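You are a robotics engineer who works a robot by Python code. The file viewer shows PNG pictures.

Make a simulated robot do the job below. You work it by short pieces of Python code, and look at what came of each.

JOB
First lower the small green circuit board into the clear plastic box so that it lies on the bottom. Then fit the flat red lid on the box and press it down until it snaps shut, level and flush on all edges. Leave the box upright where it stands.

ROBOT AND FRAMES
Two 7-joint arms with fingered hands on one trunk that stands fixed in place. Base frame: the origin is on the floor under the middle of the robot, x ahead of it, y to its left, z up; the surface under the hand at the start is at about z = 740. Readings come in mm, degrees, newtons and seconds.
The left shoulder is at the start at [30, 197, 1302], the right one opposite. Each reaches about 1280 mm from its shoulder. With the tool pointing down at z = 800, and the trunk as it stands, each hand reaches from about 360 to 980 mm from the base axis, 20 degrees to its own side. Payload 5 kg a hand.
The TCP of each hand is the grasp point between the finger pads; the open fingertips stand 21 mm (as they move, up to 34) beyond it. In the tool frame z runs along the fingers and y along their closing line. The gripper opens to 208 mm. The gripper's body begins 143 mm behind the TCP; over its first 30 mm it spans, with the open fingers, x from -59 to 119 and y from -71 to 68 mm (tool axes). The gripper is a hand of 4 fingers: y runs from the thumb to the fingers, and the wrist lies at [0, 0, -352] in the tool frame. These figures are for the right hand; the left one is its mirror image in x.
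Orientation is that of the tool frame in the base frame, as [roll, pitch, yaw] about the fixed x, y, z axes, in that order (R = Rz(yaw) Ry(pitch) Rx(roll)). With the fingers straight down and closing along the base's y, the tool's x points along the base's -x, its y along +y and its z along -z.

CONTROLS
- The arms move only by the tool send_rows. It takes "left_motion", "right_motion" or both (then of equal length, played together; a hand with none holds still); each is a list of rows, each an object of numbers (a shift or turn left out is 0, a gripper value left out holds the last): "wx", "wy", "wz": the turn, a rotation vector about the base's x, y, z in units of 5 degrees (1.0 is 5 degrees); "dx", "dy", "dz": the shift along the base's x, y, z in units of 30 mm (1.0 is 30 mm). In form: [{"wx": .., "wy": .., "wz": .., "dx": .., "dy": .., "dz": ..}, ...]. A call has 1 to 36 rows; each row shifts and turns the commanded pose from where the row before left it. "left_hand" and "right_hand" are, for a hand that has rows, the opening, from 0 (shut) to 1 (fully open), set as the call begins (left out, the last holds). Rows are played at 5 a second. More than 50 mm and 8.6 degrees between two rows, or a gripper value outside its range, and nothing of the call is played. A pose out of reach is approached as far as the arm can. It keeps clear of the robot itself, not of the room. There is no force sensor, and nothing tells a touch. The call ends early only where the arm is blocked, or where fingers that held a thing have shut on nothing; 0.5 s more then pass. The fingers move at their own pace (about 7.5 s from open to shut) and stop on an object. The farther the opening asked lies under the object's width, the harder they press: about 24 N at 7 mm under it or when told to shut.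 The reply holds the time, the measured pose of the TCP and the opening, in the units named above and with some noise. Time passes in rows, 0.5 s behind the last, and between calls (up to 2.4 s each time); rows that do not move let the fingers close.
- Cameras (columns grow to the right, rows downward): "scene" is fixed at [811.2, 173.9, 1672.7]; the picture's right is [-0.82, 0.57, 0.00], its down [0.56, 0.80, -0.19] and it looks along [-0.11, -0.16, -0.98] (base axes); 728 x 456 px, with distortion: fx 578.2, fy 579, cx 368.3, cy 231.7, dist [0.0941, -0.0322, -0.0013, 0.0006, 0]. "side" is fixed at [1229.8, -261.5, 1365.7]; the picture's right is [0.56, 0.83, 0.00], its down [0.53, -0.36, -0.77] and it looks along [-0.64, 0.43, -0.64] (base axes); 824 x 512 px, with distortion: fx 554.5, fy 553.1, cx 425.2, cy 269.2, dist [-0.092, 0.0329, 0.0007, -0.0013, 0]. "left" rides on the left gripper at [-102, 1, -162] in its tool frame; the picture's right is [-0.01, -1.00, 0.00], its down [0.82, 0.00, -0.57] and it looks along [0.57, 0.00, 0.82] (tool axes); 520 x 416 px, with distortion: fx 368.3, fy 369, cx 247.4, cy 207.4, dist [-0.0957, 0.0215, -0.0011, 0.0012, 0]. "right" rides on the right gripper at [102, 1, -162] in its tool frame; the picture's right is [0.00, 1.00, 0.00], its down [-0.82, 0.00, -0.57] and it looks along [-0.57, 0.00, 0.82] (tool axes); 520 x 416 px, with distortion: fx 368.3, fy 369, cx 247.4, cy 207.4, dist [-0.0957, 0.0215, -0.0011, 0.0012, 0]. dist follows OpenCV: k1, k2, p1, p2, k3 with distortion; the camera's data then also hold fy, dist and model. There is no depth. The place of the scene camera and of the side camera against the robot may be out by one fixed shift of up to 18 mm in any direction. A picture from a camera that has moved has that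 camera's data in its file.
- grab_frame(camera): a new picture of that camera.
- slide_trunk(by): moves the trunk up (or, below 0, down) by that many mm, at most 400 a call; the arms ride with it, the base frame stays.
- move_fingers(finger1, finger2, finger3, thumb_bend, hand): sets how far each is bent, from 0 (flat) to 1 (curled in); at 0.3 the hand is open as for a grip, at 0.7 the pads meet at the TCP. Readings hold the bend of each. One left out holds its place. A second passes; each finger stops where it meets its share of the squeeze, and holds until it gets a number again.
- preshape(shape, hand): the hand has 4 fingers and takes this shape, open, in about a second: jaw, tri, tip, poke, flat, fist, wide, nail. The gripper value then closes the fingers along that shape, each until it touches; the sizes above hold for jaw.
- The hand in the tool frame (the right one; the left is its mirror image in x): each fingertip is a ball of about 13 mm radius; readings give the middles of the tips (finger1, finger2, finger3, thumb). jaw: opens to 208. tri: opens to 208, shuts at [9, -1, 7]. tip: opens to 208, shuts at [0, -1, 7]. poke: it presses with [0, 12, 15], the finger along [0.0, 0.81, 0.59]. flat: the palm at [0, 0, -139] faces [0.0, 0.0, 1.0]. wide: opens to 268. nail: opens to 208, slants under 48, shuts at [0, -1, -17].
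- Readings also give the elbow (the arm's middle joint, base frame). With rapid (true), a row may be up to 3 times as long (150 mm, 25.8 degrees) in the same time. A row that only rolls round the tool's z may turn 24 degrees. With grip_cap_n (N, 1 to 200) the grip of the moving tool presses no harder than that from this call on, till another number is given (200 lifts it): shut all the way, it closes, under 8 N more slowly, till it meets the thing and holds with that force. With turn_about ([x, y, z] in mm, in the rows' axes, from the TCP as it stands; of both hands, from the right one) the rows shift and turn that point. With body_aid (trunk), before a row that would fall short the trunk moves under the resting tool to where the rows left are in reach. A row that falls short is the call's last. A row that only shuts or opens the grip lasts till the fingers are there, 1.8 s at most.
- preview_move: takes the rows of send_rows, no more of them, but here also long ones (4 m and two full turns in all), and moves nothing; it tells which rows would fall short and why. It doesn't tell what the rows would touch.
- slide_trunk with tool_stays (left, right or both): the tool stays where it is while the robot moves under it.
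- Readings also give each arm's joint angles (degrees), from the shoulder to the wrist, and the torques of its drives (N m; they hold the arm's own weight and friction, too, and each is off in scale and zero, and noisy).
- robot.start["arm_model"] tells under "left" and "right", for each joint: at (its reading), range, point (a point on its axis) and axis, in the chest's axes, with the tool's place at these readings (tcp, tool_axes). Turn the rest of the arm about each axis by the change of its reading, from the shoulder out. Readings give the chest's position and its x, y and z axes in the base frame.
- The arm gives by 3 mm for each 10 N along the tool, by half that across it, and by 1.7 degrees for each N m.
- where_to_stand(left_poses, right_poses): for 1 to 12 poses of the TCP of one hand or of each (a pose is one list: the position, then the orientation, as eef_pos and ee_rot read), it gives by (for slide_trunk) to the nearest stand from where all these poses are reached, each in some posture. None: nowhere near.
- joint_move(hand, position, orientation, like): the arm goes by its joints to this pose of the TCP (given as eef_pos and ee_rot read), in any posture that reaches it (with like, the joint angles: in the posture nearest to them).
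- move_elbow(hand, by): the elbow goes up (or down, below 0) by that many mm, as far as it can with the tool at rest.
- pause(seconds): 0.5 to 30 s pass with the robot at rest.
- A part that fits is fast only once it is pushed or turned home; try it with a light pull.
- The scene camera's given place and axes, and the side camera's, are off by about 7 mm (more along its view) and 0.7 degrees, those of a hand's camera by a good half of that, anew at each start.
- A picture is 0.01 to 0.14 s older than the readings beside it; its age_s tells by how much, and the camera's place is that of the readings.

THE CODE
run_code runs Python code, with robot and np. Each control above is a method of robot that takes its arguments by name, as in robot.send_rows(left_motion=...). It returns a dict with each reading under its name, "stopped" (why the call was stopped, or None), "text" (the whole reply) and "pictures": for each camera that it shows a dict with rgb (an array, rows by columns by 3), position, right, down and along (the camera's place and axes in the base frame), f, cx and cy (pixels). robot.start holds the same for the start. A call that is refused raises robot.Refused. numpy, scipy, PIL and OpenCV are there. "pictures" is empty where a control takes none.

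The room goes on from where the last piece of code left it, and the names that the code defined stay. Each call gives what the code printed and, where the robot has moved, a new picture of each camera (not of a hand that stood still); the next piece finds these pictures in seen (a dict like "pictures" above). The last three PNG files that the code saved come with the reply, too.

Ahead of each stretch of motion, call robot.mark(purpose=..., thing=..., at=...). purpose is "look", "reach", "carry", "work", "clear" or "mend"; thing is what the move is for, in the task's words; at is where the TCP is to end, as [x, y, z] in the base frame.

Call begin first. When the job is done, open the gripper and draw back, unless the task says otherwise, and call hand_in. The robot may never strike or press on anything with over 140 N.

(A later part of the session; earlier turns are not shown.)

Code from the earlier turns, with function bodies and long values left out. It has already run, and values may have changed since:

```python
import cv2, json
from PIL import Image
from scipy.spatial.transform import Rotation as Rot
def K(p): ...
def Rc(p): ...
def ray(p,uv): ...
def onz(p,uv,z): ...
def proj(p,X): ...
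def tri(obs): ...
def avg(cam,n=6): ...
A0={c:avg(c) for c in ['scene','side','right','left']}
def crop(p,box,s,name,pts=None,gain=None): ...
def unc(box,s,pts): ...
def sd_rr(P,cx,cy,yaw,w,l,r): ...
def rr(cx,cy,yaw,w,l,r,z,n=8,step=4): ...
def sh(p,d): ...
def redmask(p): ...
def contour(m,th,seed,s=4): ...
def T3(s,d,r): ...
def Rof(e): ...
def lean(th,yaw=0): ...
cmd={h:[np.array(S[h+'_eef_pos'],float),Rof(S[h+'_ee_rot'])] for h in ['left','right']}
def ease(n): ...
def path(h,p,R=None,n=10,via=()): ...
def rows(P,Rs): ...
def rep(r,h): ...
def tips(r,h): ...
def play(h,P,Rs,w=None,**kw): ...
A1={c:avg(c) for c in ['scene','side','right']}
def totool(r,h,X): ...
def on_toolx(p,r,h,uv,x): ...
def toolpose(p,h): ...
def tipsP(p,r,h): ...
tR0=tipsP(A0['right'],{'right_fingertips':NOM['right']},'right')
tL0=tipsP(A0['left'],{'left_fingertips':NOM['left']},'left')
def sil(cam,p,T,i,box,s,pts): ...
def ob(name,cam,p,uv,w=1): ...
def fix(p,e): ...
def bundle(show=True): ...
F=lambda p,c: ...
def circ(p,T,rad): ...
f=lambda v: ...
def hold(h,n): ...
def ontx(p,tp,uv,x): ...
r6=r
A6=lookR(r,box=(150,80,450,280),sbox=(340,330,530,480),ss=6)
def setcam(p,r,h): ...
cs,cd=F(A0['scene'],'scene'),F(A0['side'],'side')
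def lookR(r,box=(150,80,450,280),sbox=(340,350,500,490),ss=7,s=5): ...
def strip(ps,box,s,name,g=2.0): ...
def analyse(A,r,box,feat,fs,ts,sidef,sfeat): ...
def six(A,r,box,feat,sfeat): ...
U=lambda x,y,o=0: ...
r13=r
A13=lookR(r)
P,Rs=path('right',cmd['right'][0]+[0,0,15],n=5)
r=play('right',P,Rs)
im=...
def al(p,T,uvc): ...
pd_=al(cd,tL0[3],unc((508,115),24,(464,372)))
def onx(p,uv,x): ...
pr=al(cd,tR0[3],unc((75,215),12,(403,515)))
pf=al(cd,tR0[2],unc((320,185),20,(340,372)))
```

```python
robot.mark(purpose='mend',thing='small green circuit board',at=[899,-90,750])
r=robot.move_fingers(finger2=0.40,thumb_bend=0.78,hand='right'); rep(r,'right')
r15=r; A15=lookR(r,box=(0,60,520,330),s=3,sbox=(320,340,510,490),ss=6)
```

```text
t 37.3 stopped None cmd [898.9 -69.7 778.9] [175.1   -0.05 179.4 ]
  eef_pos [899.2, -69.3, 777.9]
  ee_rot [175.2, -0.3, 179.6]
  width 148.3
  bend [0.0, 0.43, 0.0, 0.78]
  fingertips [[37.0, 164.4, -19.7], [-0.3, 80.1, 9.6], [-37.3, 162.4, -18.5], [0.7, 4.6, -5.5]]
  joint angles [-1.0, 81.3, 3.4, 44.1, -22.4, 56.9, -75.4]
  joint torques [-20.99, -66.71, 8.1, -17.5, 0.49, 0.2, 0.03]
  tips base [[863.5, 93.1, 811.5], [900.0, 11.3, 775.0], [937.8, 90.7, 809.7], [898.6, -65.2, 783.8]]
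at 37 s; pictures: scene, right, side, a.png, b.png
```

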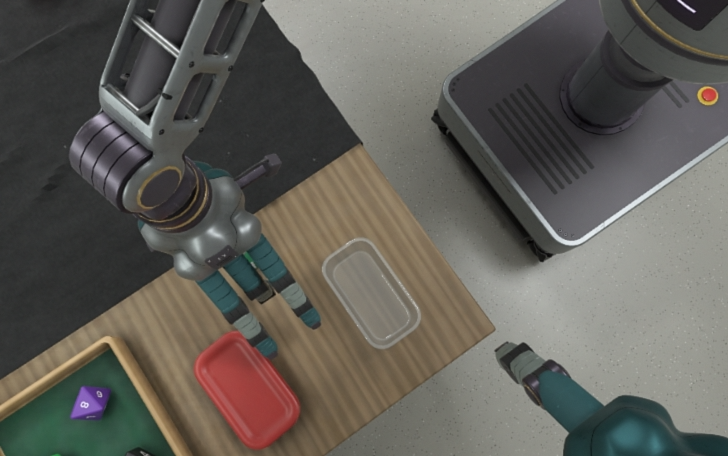

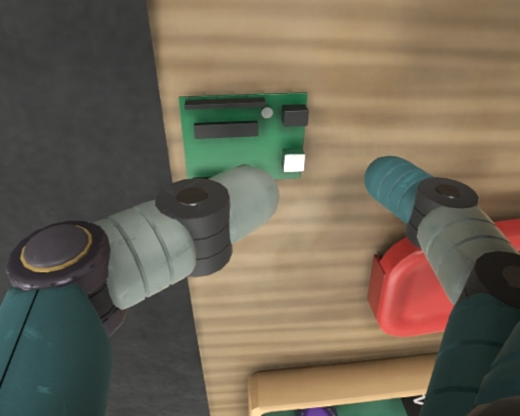

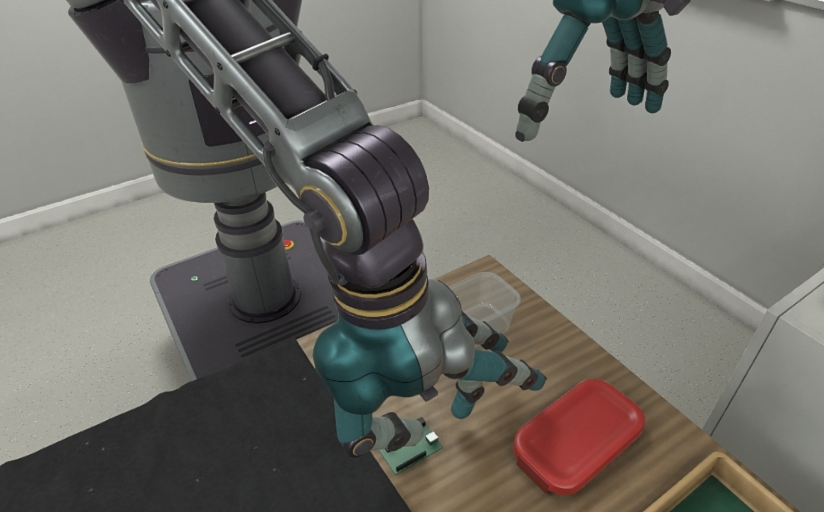

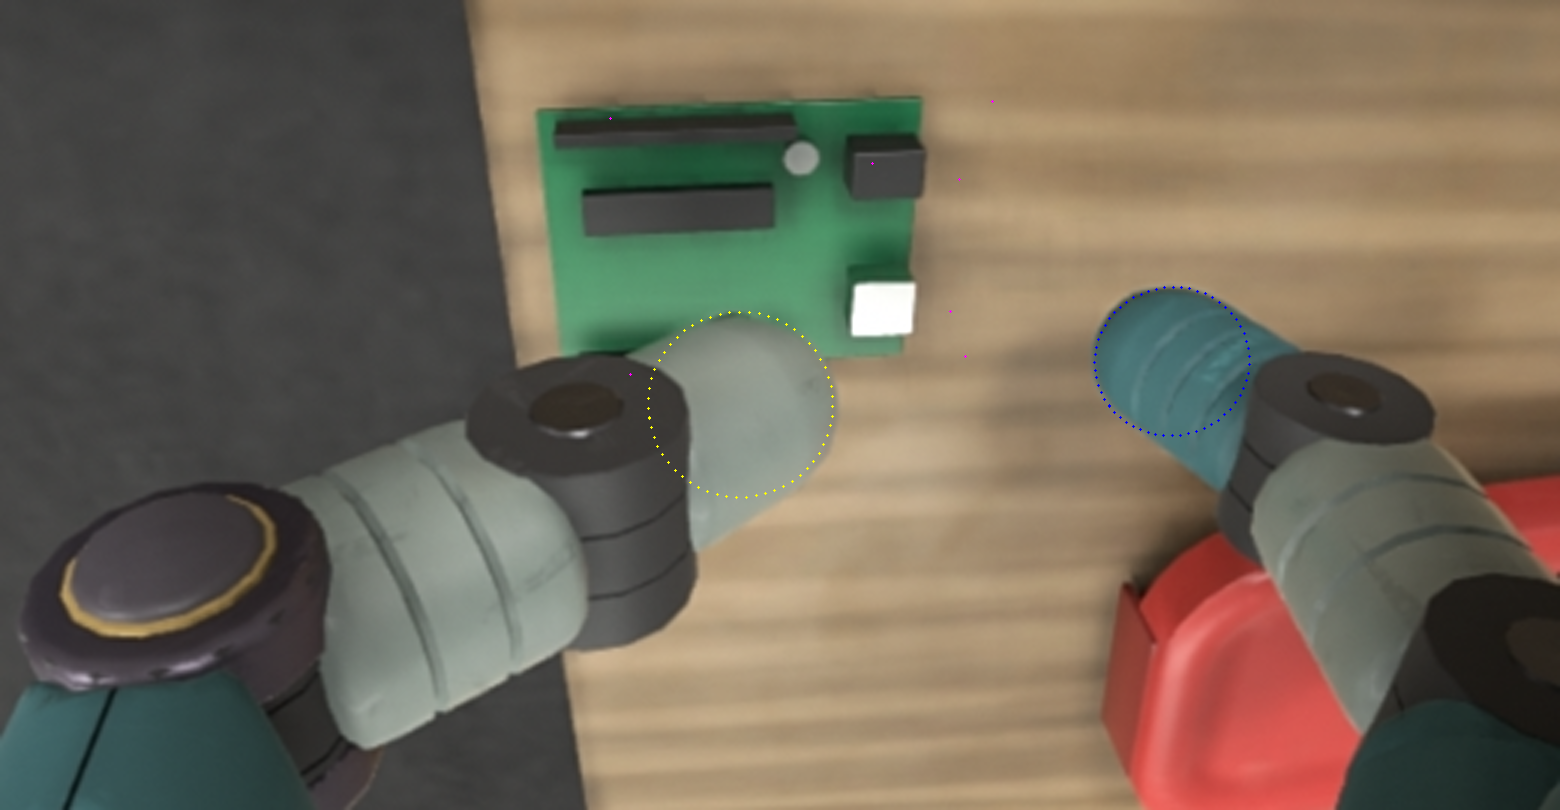

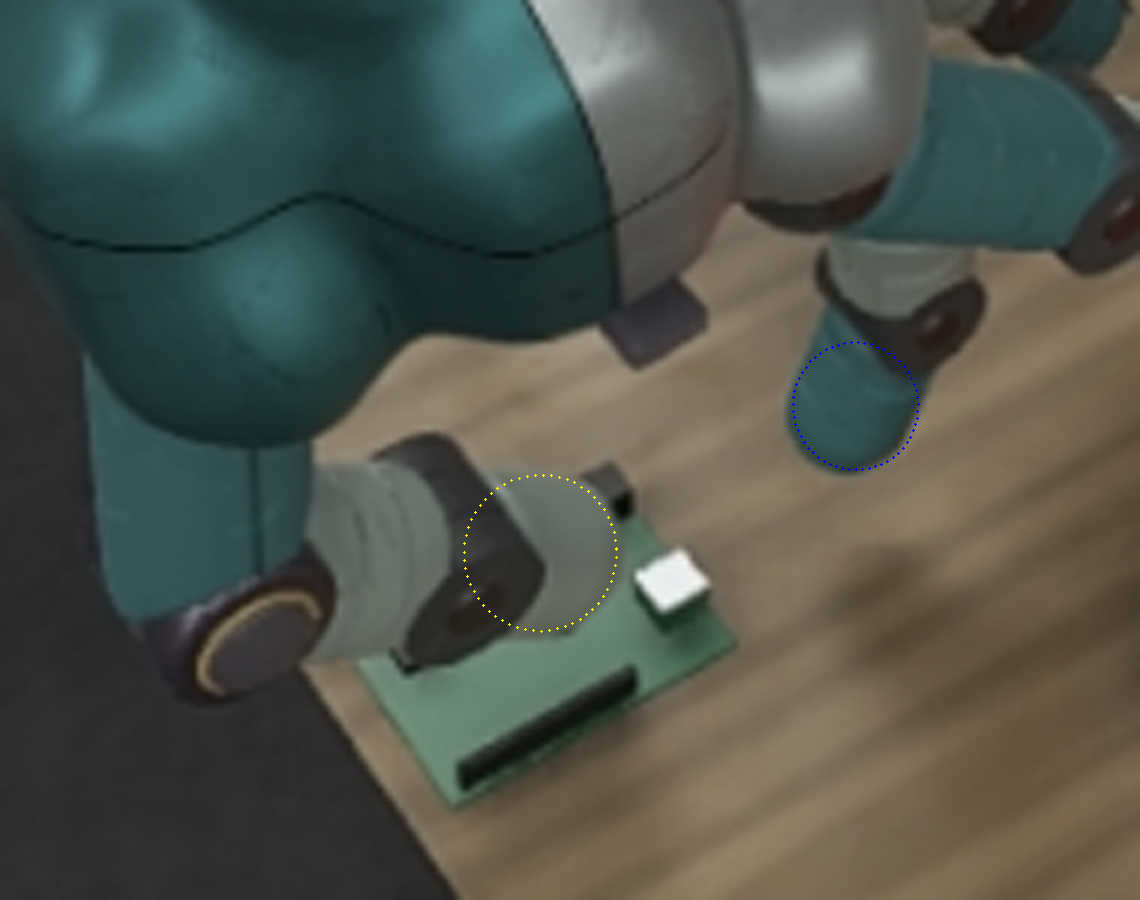

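```python
p=F(A15['right'],'right'); tp=(np.array(r15['right_eef_pos']),Rof(r15['right_ee_rot']))
U=lambda *a: unc((0,60),3,a)
tD=ontx(p,tp,U((577,409)),17)[0]; tP=ontx(p,tp,U((170,563)),20)[0]; fD=ontx(p,tp,U((1344,394)),17)[0]; fP=ontx(p,tp,U((1555,655)),17)[0]
print(tD,tP,fD,fP, ontx(cd,tp,unc((320,340),6,[(473,610)]),-17), ontx(cd,tp,unc((320,340),6,[(942,326)]),-17))
tT=np.array([4.8,-5.3]); fT=np.array([80,8.8])
print('slants',np.degrees(np.arctan2(*(tT-tD))),np.degrees(np.arctan2(*(fT-fD))))
print('board',onz(p,U((537,110),(923,96),(903,354)),741.0))
print('mat edge',onz(p,U((468,10),(490,180),(513,350),(580,760)),739.5))
print('mat edge start scene',onz(cs,[(362,144),(250,216),(100,316)],739.5))
crop(A15['side'],(280,325,420,512),6,'a.png',gain=1)
crop(A1['right'],(60,0,200,140),8,'b.png',gain=1)
```

```text
[-17.09 -31.59] [-57.77 -66.75] [ 89.44 -28.19] [ 90.15 -78.64] [[-18.52 -31.98]] [[ 90.31 -30.26]]
slants 39.78196493467601 -14.320418059725744
board [[862.46 -97.14 741.  ]
 [862.69 -28.45 741.  ]
 [916.04 -28.58 741.  ]]
mat edge [[ 845.17 -107.04  739.5 ]
 [ 875.46 -107.29  739.5 ]
 [ 911.21 -107.6   739.5 ]
 [1036.85 -106.81  739.5 ]]
mat edge start scene [[ 639.21 -102.95  739.5 ]
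 [ 858.19 -107.    739.5 ]
 [1133.02 -105.49  739.5 ]]
at 37 s; pictures: a.png, b.png
```

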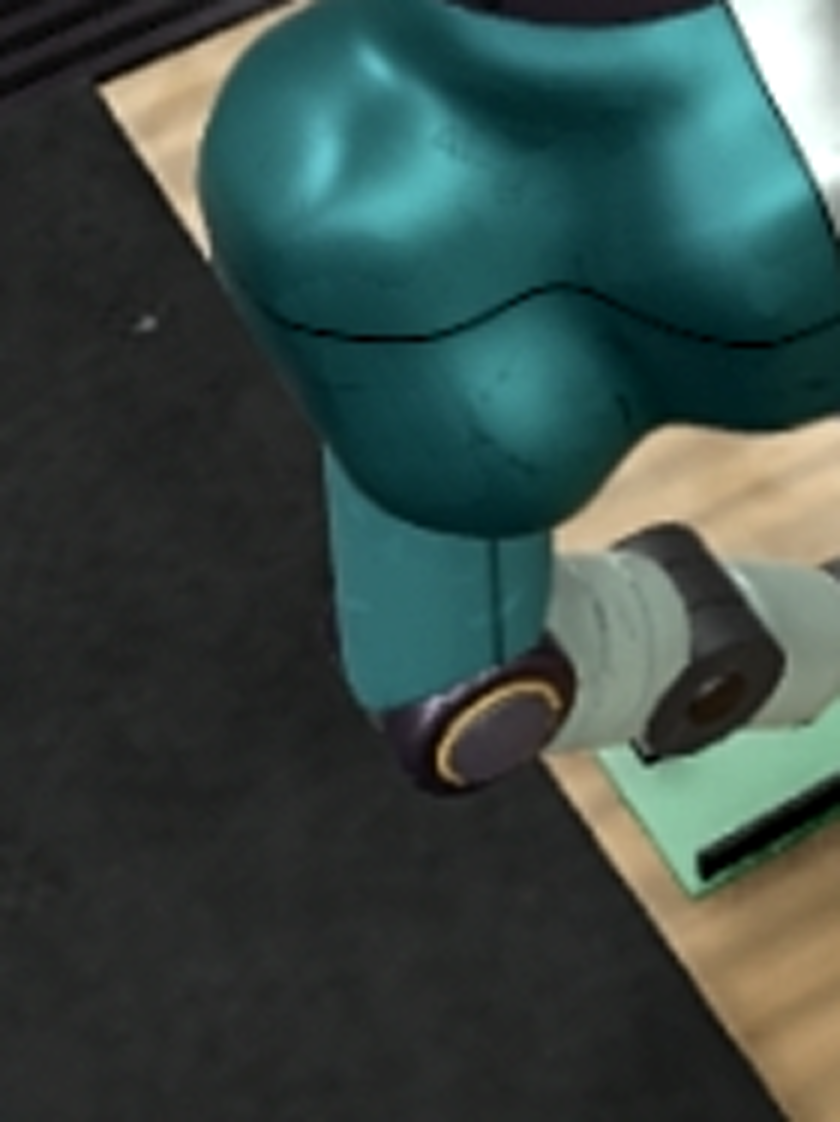

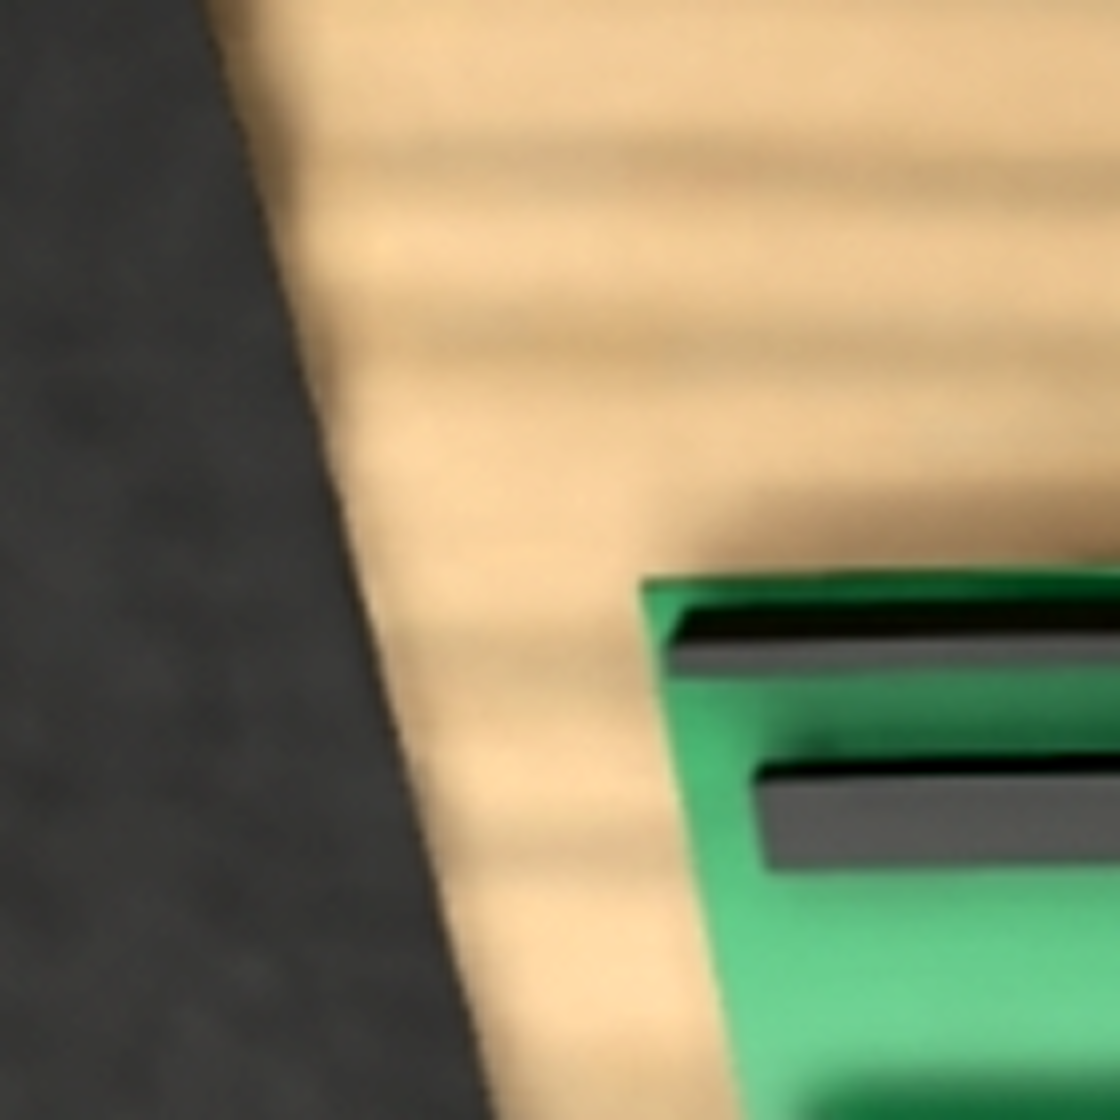

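```python
def caps(chain,rads):
    P=[]
    for (a,b),r_ in zip(zip(chain[:-1],chain[1:]),rads):
        for s in np.linspace(0,1,25):
            c=np.array(a)*(1-s)+np.array(b)*s
            P+= [c+r_*np.array([np.cos(t),np.sin(t)]) for t in np.linspace(0,2*np.pi,60)]
    return np.array(P)
def w2(P,roll):
    P=np.array(P,float)*[1,-1]; c,s=np.cos(np.radians(roll)),np.sin(np.radians(roll)); return P@np.array([[c,s],[-s,c]])
def fit(th,fi,roll0,rolls):
    O=np.r_[caps(th,[15,16.5]),caps(fi,[13,14])]
    for roll in rolls:
        W=w2(O,roll); t=w2([th[0]],roll)[0]; f=w2([fi[0]],roll)[0]
        low=min(t[1]-17,f[1]-13)
        for lift in np.arange(0,40,.5):
            z=W[:,1]-low+lift; m=z<57; half=70.5+6.1*z[m]/57
            hi=(half-W[m,0]).min(); lo=(-half-W[m,0]).max()
            if hi>=lo: break
        print('roll',roll,'tilt',roll-roll0,'thumb end',round(t[1]-17-low+lift,1),'finger end',round(f[1]-13-low+lift,1),'TCP y range',round(lo,1),round(hi,1),'TCP z',round(lift-low,1))
fit([(4.8,-5.3),(-17.8,-31.8),(-58,-67)],[(86,7),(94,-29),(90.5,-79)],6.5,[6.5,3,0,-3,-6,-9,-12])
print()
fit([(14,-12),(-10,-37),(-53,-67)],[(94,7),(99,-30),(92,-79)],11,[11,5,0,-3,-6,-9])
```

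```text
roll 6.5 tilt 0.0 thumb end 15.5 finger end 16.5 TCP y range -26.2 -25.7 TCP z 26.7
roll 3 tilt -3.5 thumb end 13.5 finger end 9.5 TCP y range -29.9 -29.6 TCP z 25.0
roll 0 tilt -6.5 thumb end 12.3 finger end 4.0 TCP y range -33.2 -31.9 TCP z 24.0
roll -3 tilt -9.5 thumb end 12.5 finger end 0.0 TCP y range -37.2 -33.8 TCP z 24.5
roll -6 tilt -12.5 thumb end 16.7 finger end 0.0 TCP y range -45.0 -35.0 TCP z 29.0
roll -9 tilt -15.5 thumb end 20.9 finger end 0.0 TCP y range -51.7 -35.9 TCP z 33.4
roll -12 tilt -18.5 thumb end 24.9 finger end 0.0 TCP y range -57.3 -36.9 TCP z 37.7

roll 11 tilt 0 thumb end 26.0 finger end 26.6 TCP y range -33.5 -31.9 TCP z 28.5
roll 5 tilt -6 thumb end 19.5 finger end 11.5 TCP y range -34.8 -34.2 TCP z 23.3
roll 0 tilt -11 thumb end 15.0 finger end 0.0 TCP y range -38.1 -37.2 TCP z 20.0
roll -3 tilt -14 thumb end 19.2 finger end 0.0 TCP y range -48.7 -38.7 TCP z 24.9
roll -6 tilt -17 thumb end 23.3 finger end 0.0 TCP y range -58.4 -39.9 TCP z 29.8
roll -9 tilt -20 thumb end 27.3 finger end 0.0 TCP y range -65.4 -40.8 TCP z 34.6
at 37 s; pictures: none, as the robot has not moved
```

```python
r=robot.move_fingers(finger2=0.375,hand='right'); rep(r,'right')
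Rg=Rot.from_euler('x',7.6,degrees=True)*lean(0,-0.6)
off=Rg.apply([0,4.8,-5.3]); print(off)
tgt=np.array([898.9-1.2, -69.7+6.5-41-off[1], 740.5+17.1-off[2]-3.0]); print(tgt)
P,Rs=path('right',tgt,Rg,n=9,via=[[tgt[0],tgt[1]-3,779],[tgt[0],tgt[1],772]])
r=play('right',P,Rs,grip_cap_n=15)
r16=r; A16=lookR(r,box=(190,70,490,270),sbox=(330,350,490,490))
```

```text
t 38.3 stopped None cmd [898.9 -69.7 778.9] [175.1   -0.05 179.4 ]
  eef_pos [899.2, -69.3, 777.9]
  ee_rot [175.2, -0.3, 179.6]
  width 148.4
  bend [0.0, 0.37, 0.0, 0.78]
  fingertips [[37.0, 164.4, -19.7], [-0.6, 98.2, 9.2], [-37.3, 162.4, -18.5], [0.7, 4.6, -5.5]]
  joint angles [-1.0, 81.3, 3.4, 44.1, -22.4, 56.9, -75.4]
  joint torques [-21.47, -65.61, 10.8, -17.52, 0.59, 0.15, -0.11]
  tips base [[863.5, 93.1, 811.5], [900.5, 29.3, 776.9], [937.8, 90.7, 809.7], [898.6, -65.2, 783.8]]
[0.05 4.06 5.89]
[ 897.7  -108.26  748.71]
t 40.6 stopped None cmd [ 897.7  -108.26  748.71] [172.4   -0.08 179.41]
  eef_pos [898.3, -108.2, 752.0]
  ee_rot [172.7, 0.0, 179.4]
  width 147.5
  bend [0.0, 0.37, 0.0, 0.79]
  fingertips [[37.0, 164.4, -19.7], [-0.6, 98.2, 9.2], [-37.3, 162.4, -18.5], [0.1, 5.8, -5.8]]
  joint angles [3.6, 82.0, 4.9, 43.8, -21.5, 55.2, -80.0]
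  joint torques [-21.37, -59.43, 9.57, -14.01, 0.88, -0.85, -0.08]
  tips base [[863.0, 52.7, 792.4], [899.9, -9.6, 755.4], [937.3, 50.1, 791.0], [898.3, -103.2, 758.5]]
at 41 s; pictures: scene, right, side, a.png, b.png
```

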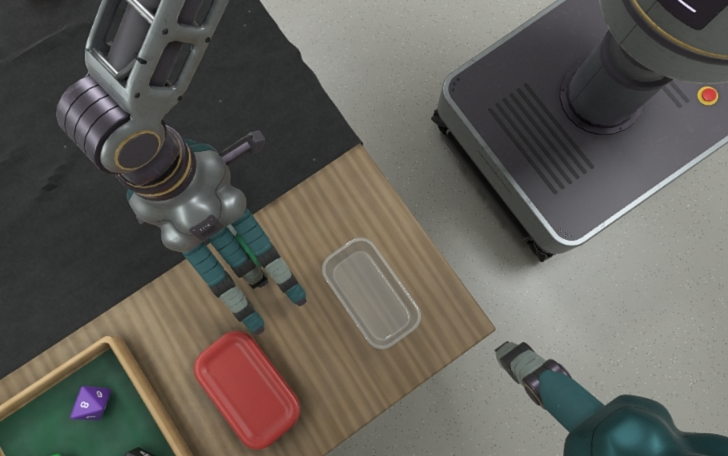

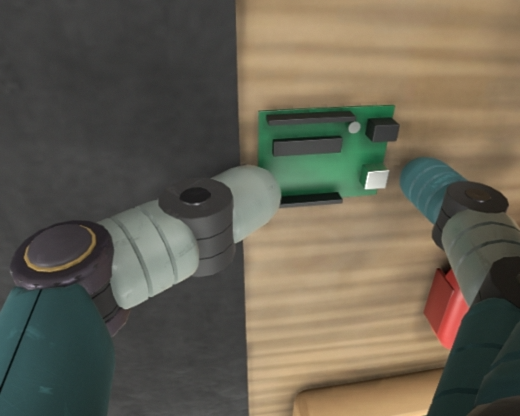

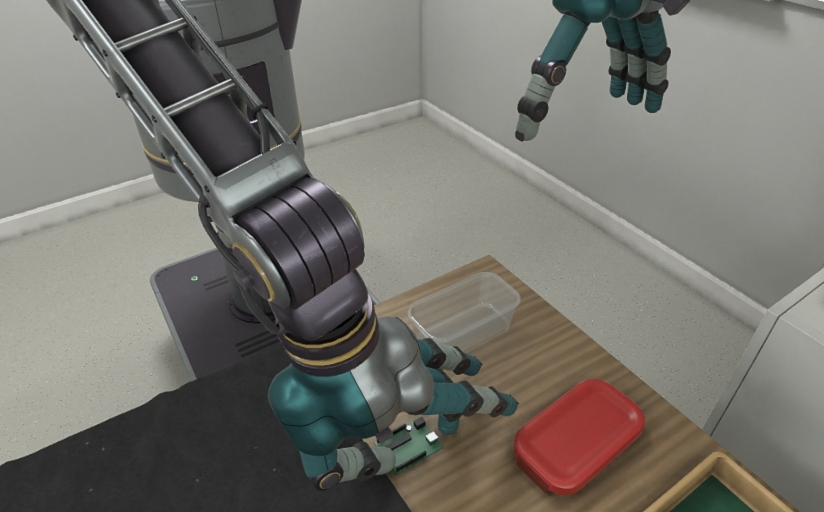

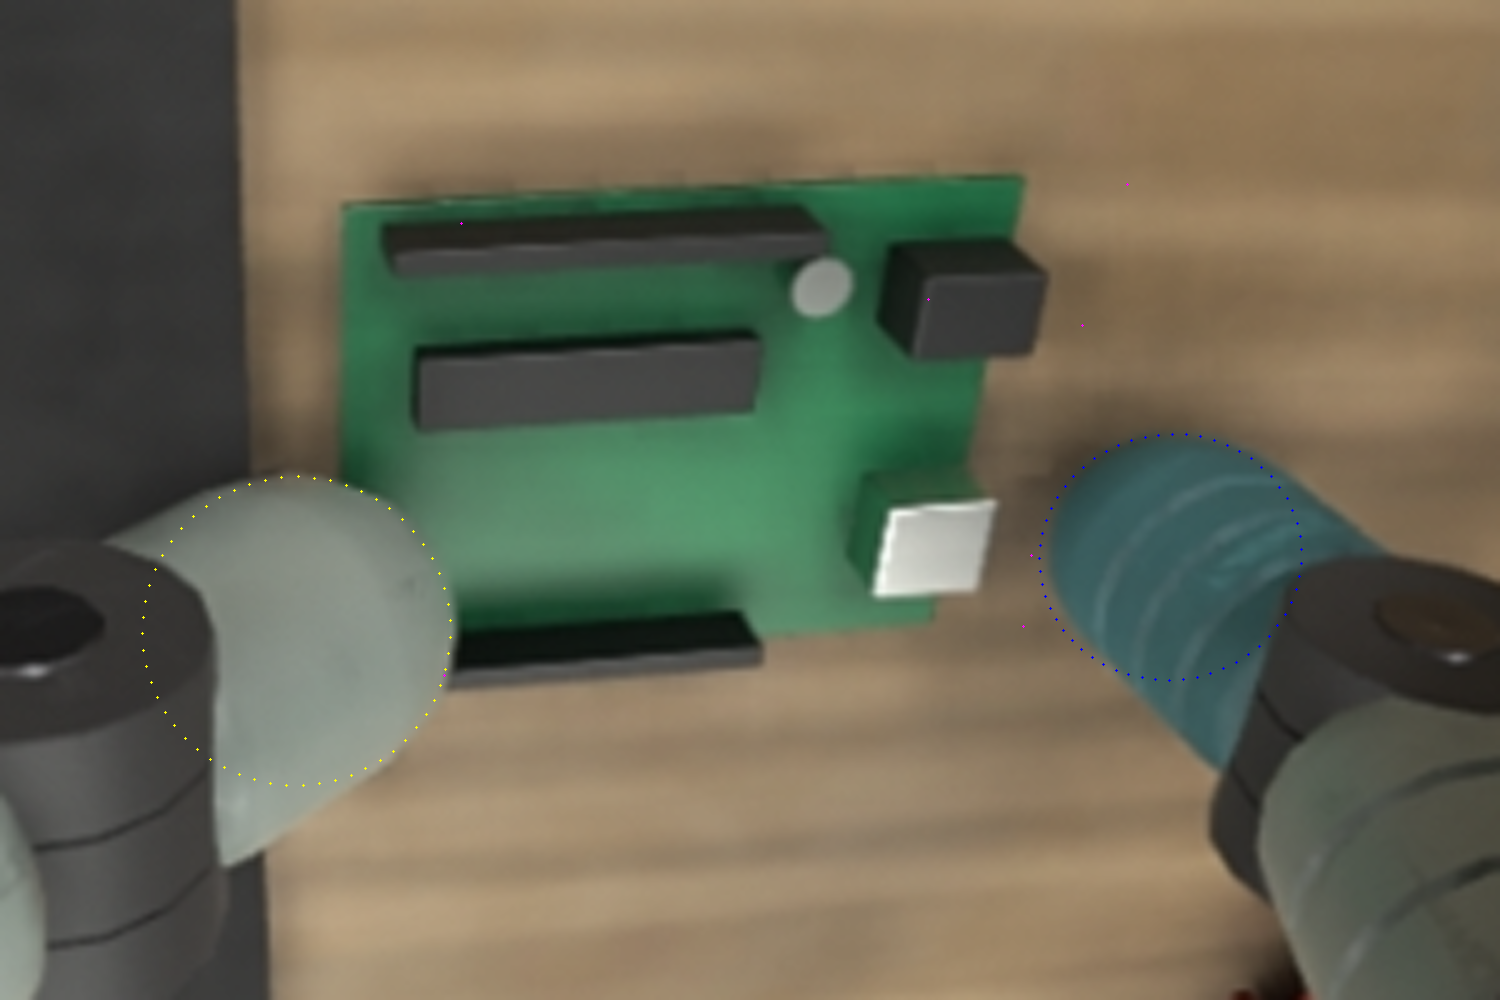

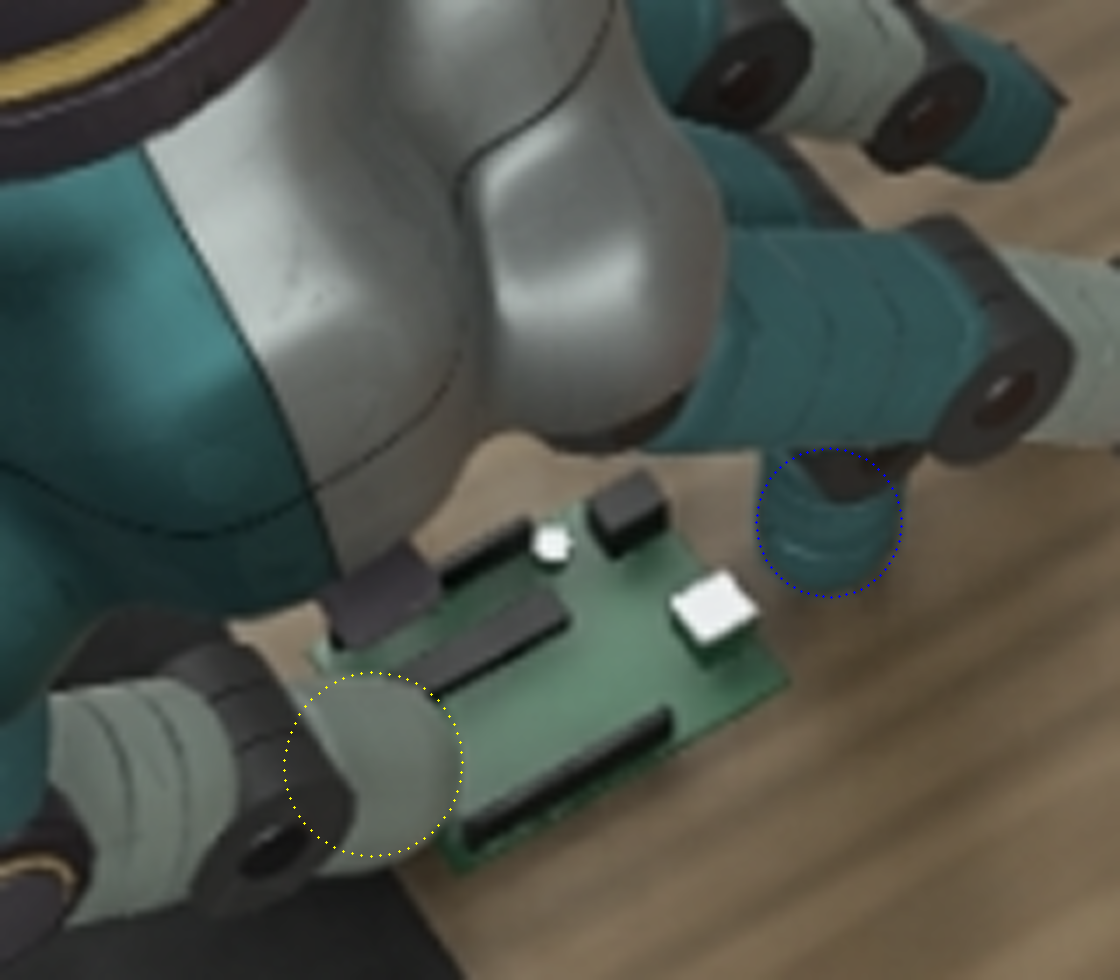

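```python
analyse(A16,r16,(190,70),dict(c1=(342,205),c3=(933,621),c4=(1027,176),cap=(822,287),usb=(934,549),jack=(978,313)),[(1048,555),(1185,436),(1092,468)],[(458,625),(305,474),(415,520)],0,0)
strip([A15['right'],A16['right']],(225,150,275,190),14,'c.png',1.6)
```

```text
board [888.68 -61.73 741.26  -0.51] res 0.8190317174146031 TCP above board [  9.62 -46.47  10.74]
  finger tool [98.4   7.95] rel board [10.65 52.14 15.35] [-0.01 -0.01  0.01]
  thumb tool [ 6.8  -4.81] rel board [  9.68 -40.34  16.38] [ 0.  0. -0.]
at 41 s; pictures: c.png
```

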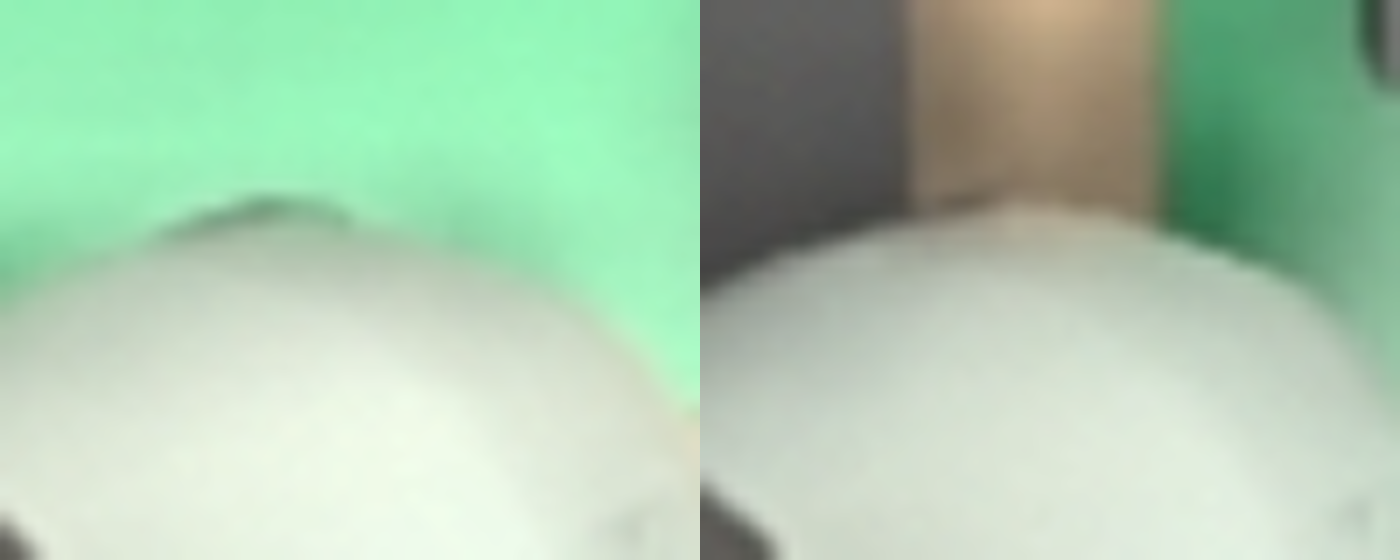

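```python
Rg=Rot.from_euler('x',6.9,degrees=True)*lean(0,-0.6)
P,Rs=path('right',cmd['right'][0]+[-0.7,4,-0.4],Rg,n=3)
r=play('right',P,Rs)
r=robot.move_fingers(finger2=0.50,hand='right'); rep(r,'right')
r17=r; A17=lookR(r,box=(190,70,490,270),sbox=(330,350,490,490))
strip([A16['right'],A17['right']],(225,150,275,190),14,'c.png',1.6)
```

```text
t 41.8 stopped None cmd [ 897.   -104.26  748.31] [173.1   -0.07 179.4 ]
  eef_pos [897.3, -105.1, 752.6]
  ee_rot [173.0, -0.1, 179.5]
  width 149.2
  bend [0.0, 0.37, 0.0, 0.78]
  fingertips [[37.0, 164.4, -19.7], [-0.6, 98.2, 9.2], [-37.3, 162.4, -18.5], [0.0, 5.2, -3.7]]
  joint angles [3.2, 82.0, 4.7, 43.7, -21.6, 55.4, -79.5]
  joint torques [-21.42, -54.71, 9.15, -13.26, 1.47, 0.02, -0.03]
  tips base [[861.8, 56.0, 792.3], [898.8, -6.5, 755.4], [936.1, 53.5, 790.7], [897.3, -100.4, 756.9]]
t 43.1 stopped None cmd [ 897.   -104.26  748.31] [173.1   -0.07 179.4 ]
  eef_pos [897.9, -102.0, 753.4]
  ee_rot [172.5, -0.2, 179.4]
  width 150.4
  bend [0.0, 0.42, 0.0, 0.78]
  fingertips [[37.0, 164.4, -19.7], [-0.4, 85.7, 10.5], [-37.3, 162.4, -18.5], [-0.8, 2.5, -4.1]]
  joint angles [3.3, 82.0, 5.0, 43.7, -21.4, 55.3, -79.7]
  joint torques [-18.0, -56.77, 7.99, -12.92, -0.06, 0.36, 0.14]
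  tips base [[862.7, 58.8, 794.5], [899.2, -15.7, 754.2], [937.0, 56.2, 792.8], [898.7, -100.1, 757.8]]
at 43 s; pictures: scene, right, side, a.png, b.png, c.png
```

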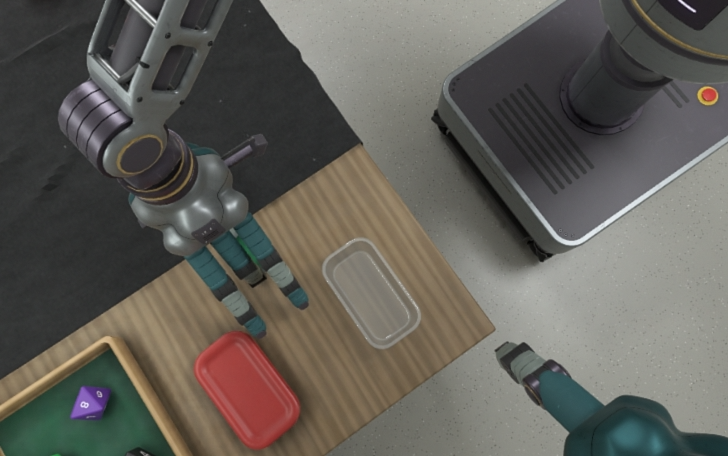

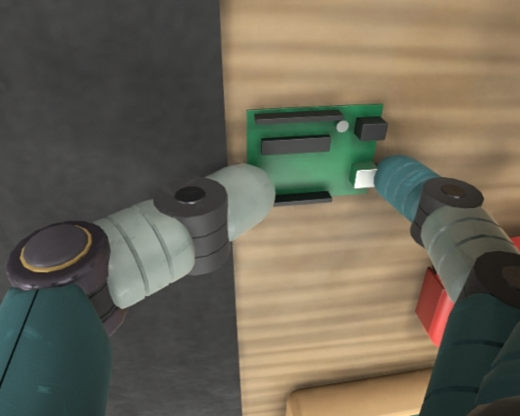

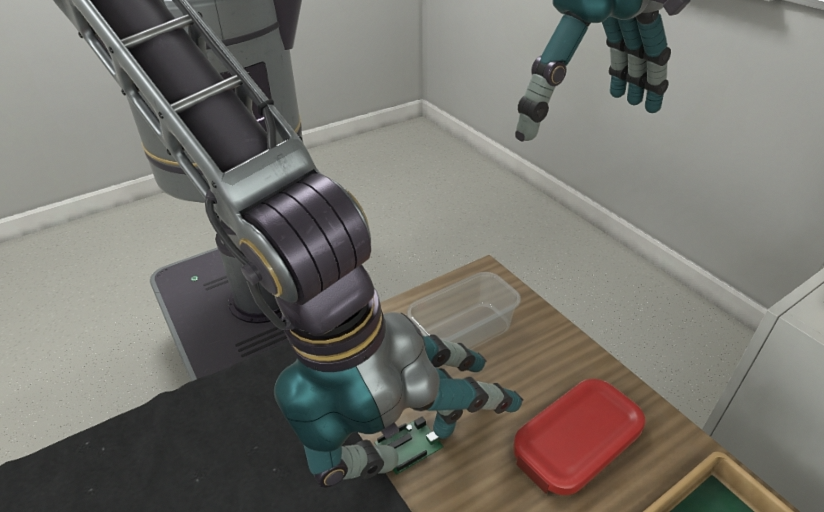

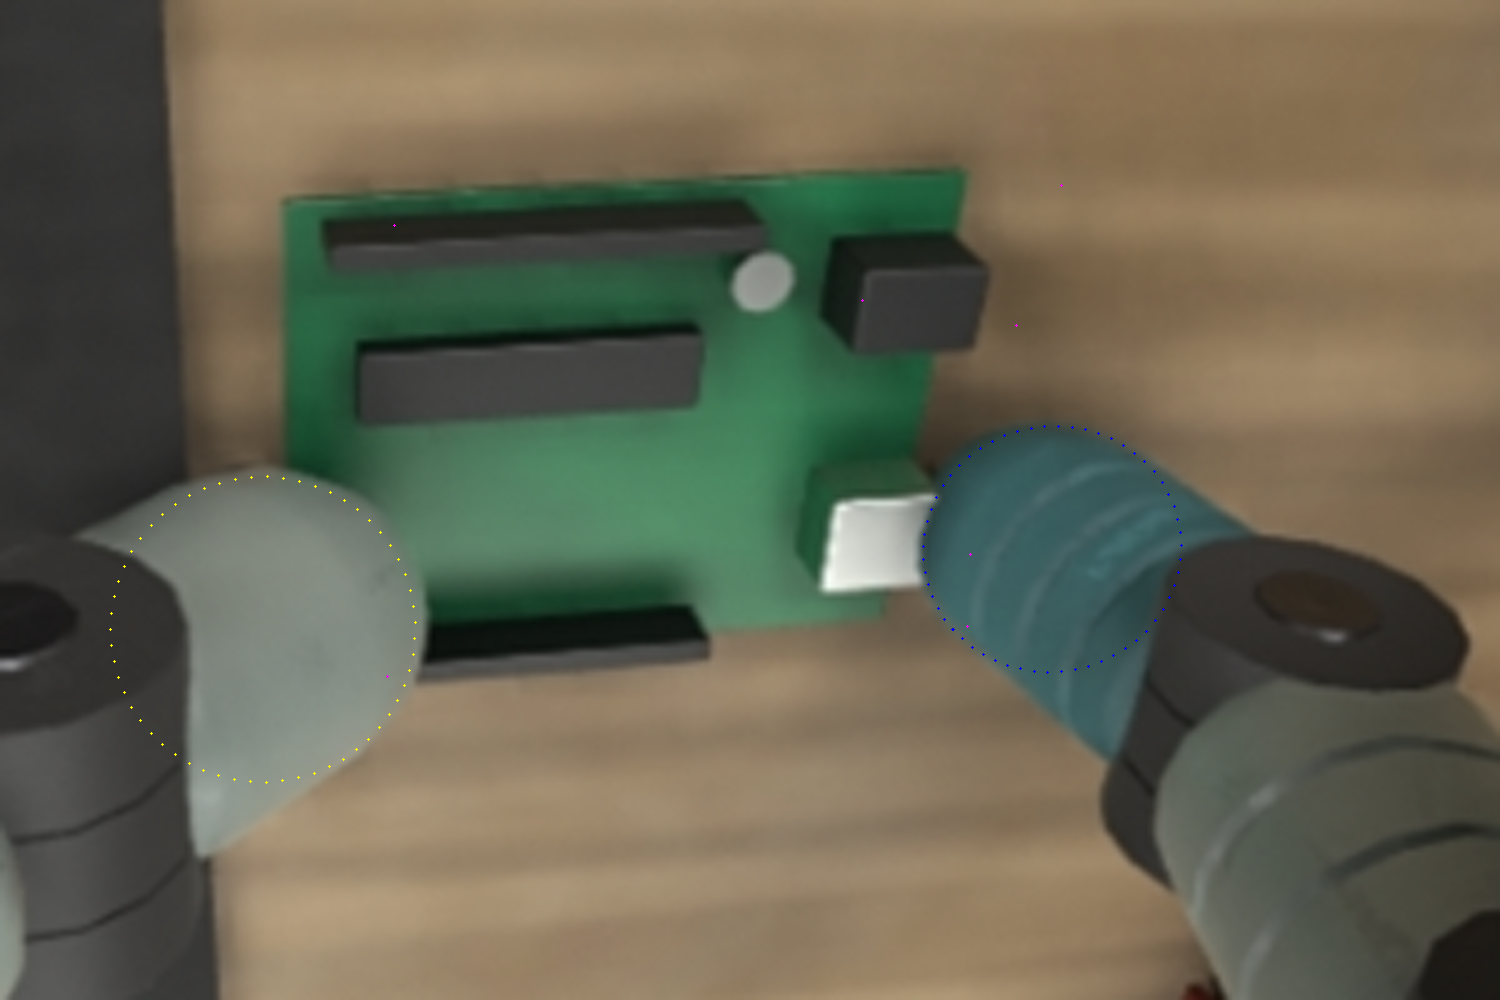

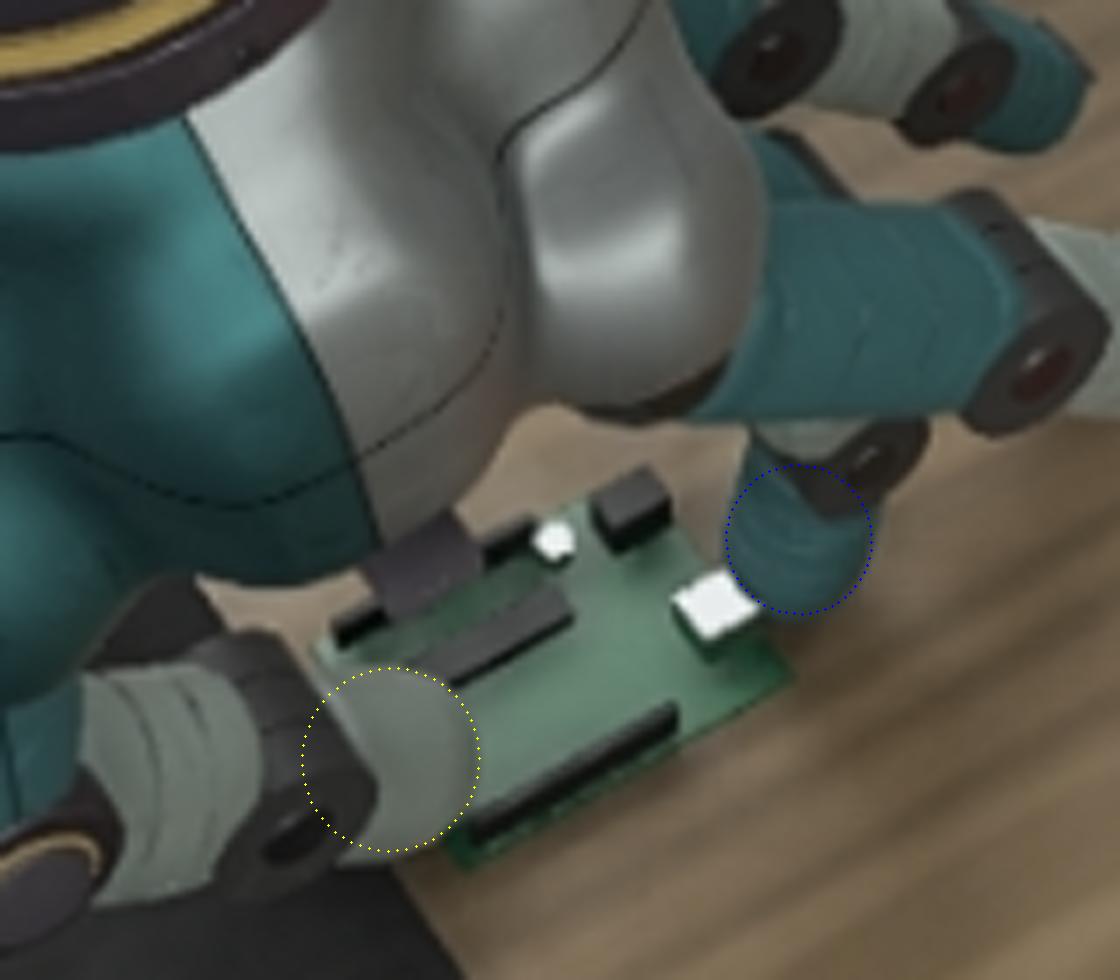

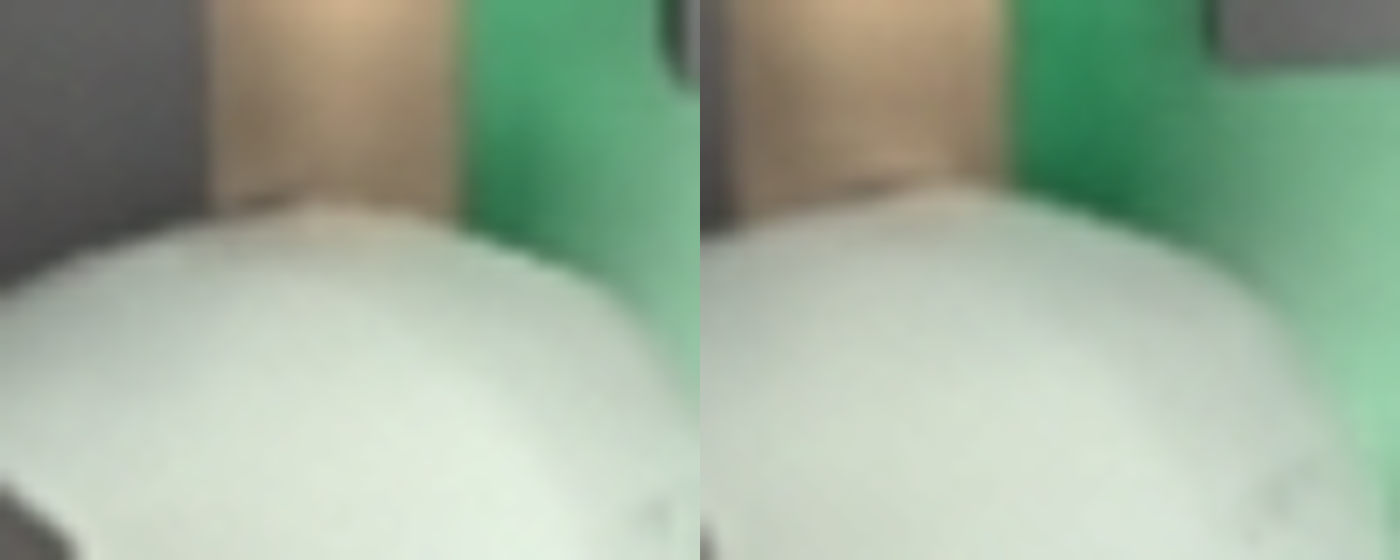

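```python
analyse(A17,r17,(190,70),dict(c1=(282,200),c3=(882,616),c4=(967,169),cap=(763,282),jack=(921,309)),[(921,548),(1055,424),(962,458)],[(428,618),(275,467),(385,513)],0,0)
```

```text
board [887.97 -61.08 741.44  -0.61] res 0.48080913306426964 TCP above board [  9.93 -40.92  11.96]
  finger tool [85.23 10.47] rel board [10.83 44.95 12.71] [ 0.    0.   -0.01]
  thumb tool [ 3.95 -3.39] rel board [  9.98 -37.45  15.84] [ 0.02  0.02 -0.02]
at 43 s; pictures: none, as the robot has not moved
```

```python
robot.mark(purpose='carry',thing='small green circuit board',at=[780,72,768])
P,Rs=path('right',cmd['right'][0]+[0,1.5,18],n=4)
r=play('right',P,Rs)
r18=r; A18=lookR(r,box=(190,70,490,270),sbox=(330,350,490,490))
strip([A17['right'],A18['right']],(225,150,275,190),14,'c.png',1.6)
```

```text
t 44.4 stopped None cmd [ 897.   -102.76  766.31] [173.1   -0.07 179.4 ]
  eef_pos [895.2, -102.8, 765.3]
  ee_rot [173.1, -0.2, 179.3]
  width 151.3
  bend [0.0, 0.43, 0.0, 0.74]
  fingertips [[37.0, 164.4, -19.7], [0.7, 82.9, 11.3], [-37.3, 162.4, -18.5], [0.1, 3.1, -2.3]]
  joint angles [2.7, 80.6, 4.7, 45.3, -21.6, 55.5, -78.9]
  joint torques [-22.03, -65.92, 9.33, -17.34, 0.52, -0.01, 0.12]
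  tips base [[860.3, 58.5, 804.7], [895.5, -19.1, 764.0], [934.6, 55.7, 803.0], [895.1, -100.0, 768.0]]
at 44 s; pictures: scene, right, side, a.png, b.png, c.png
```

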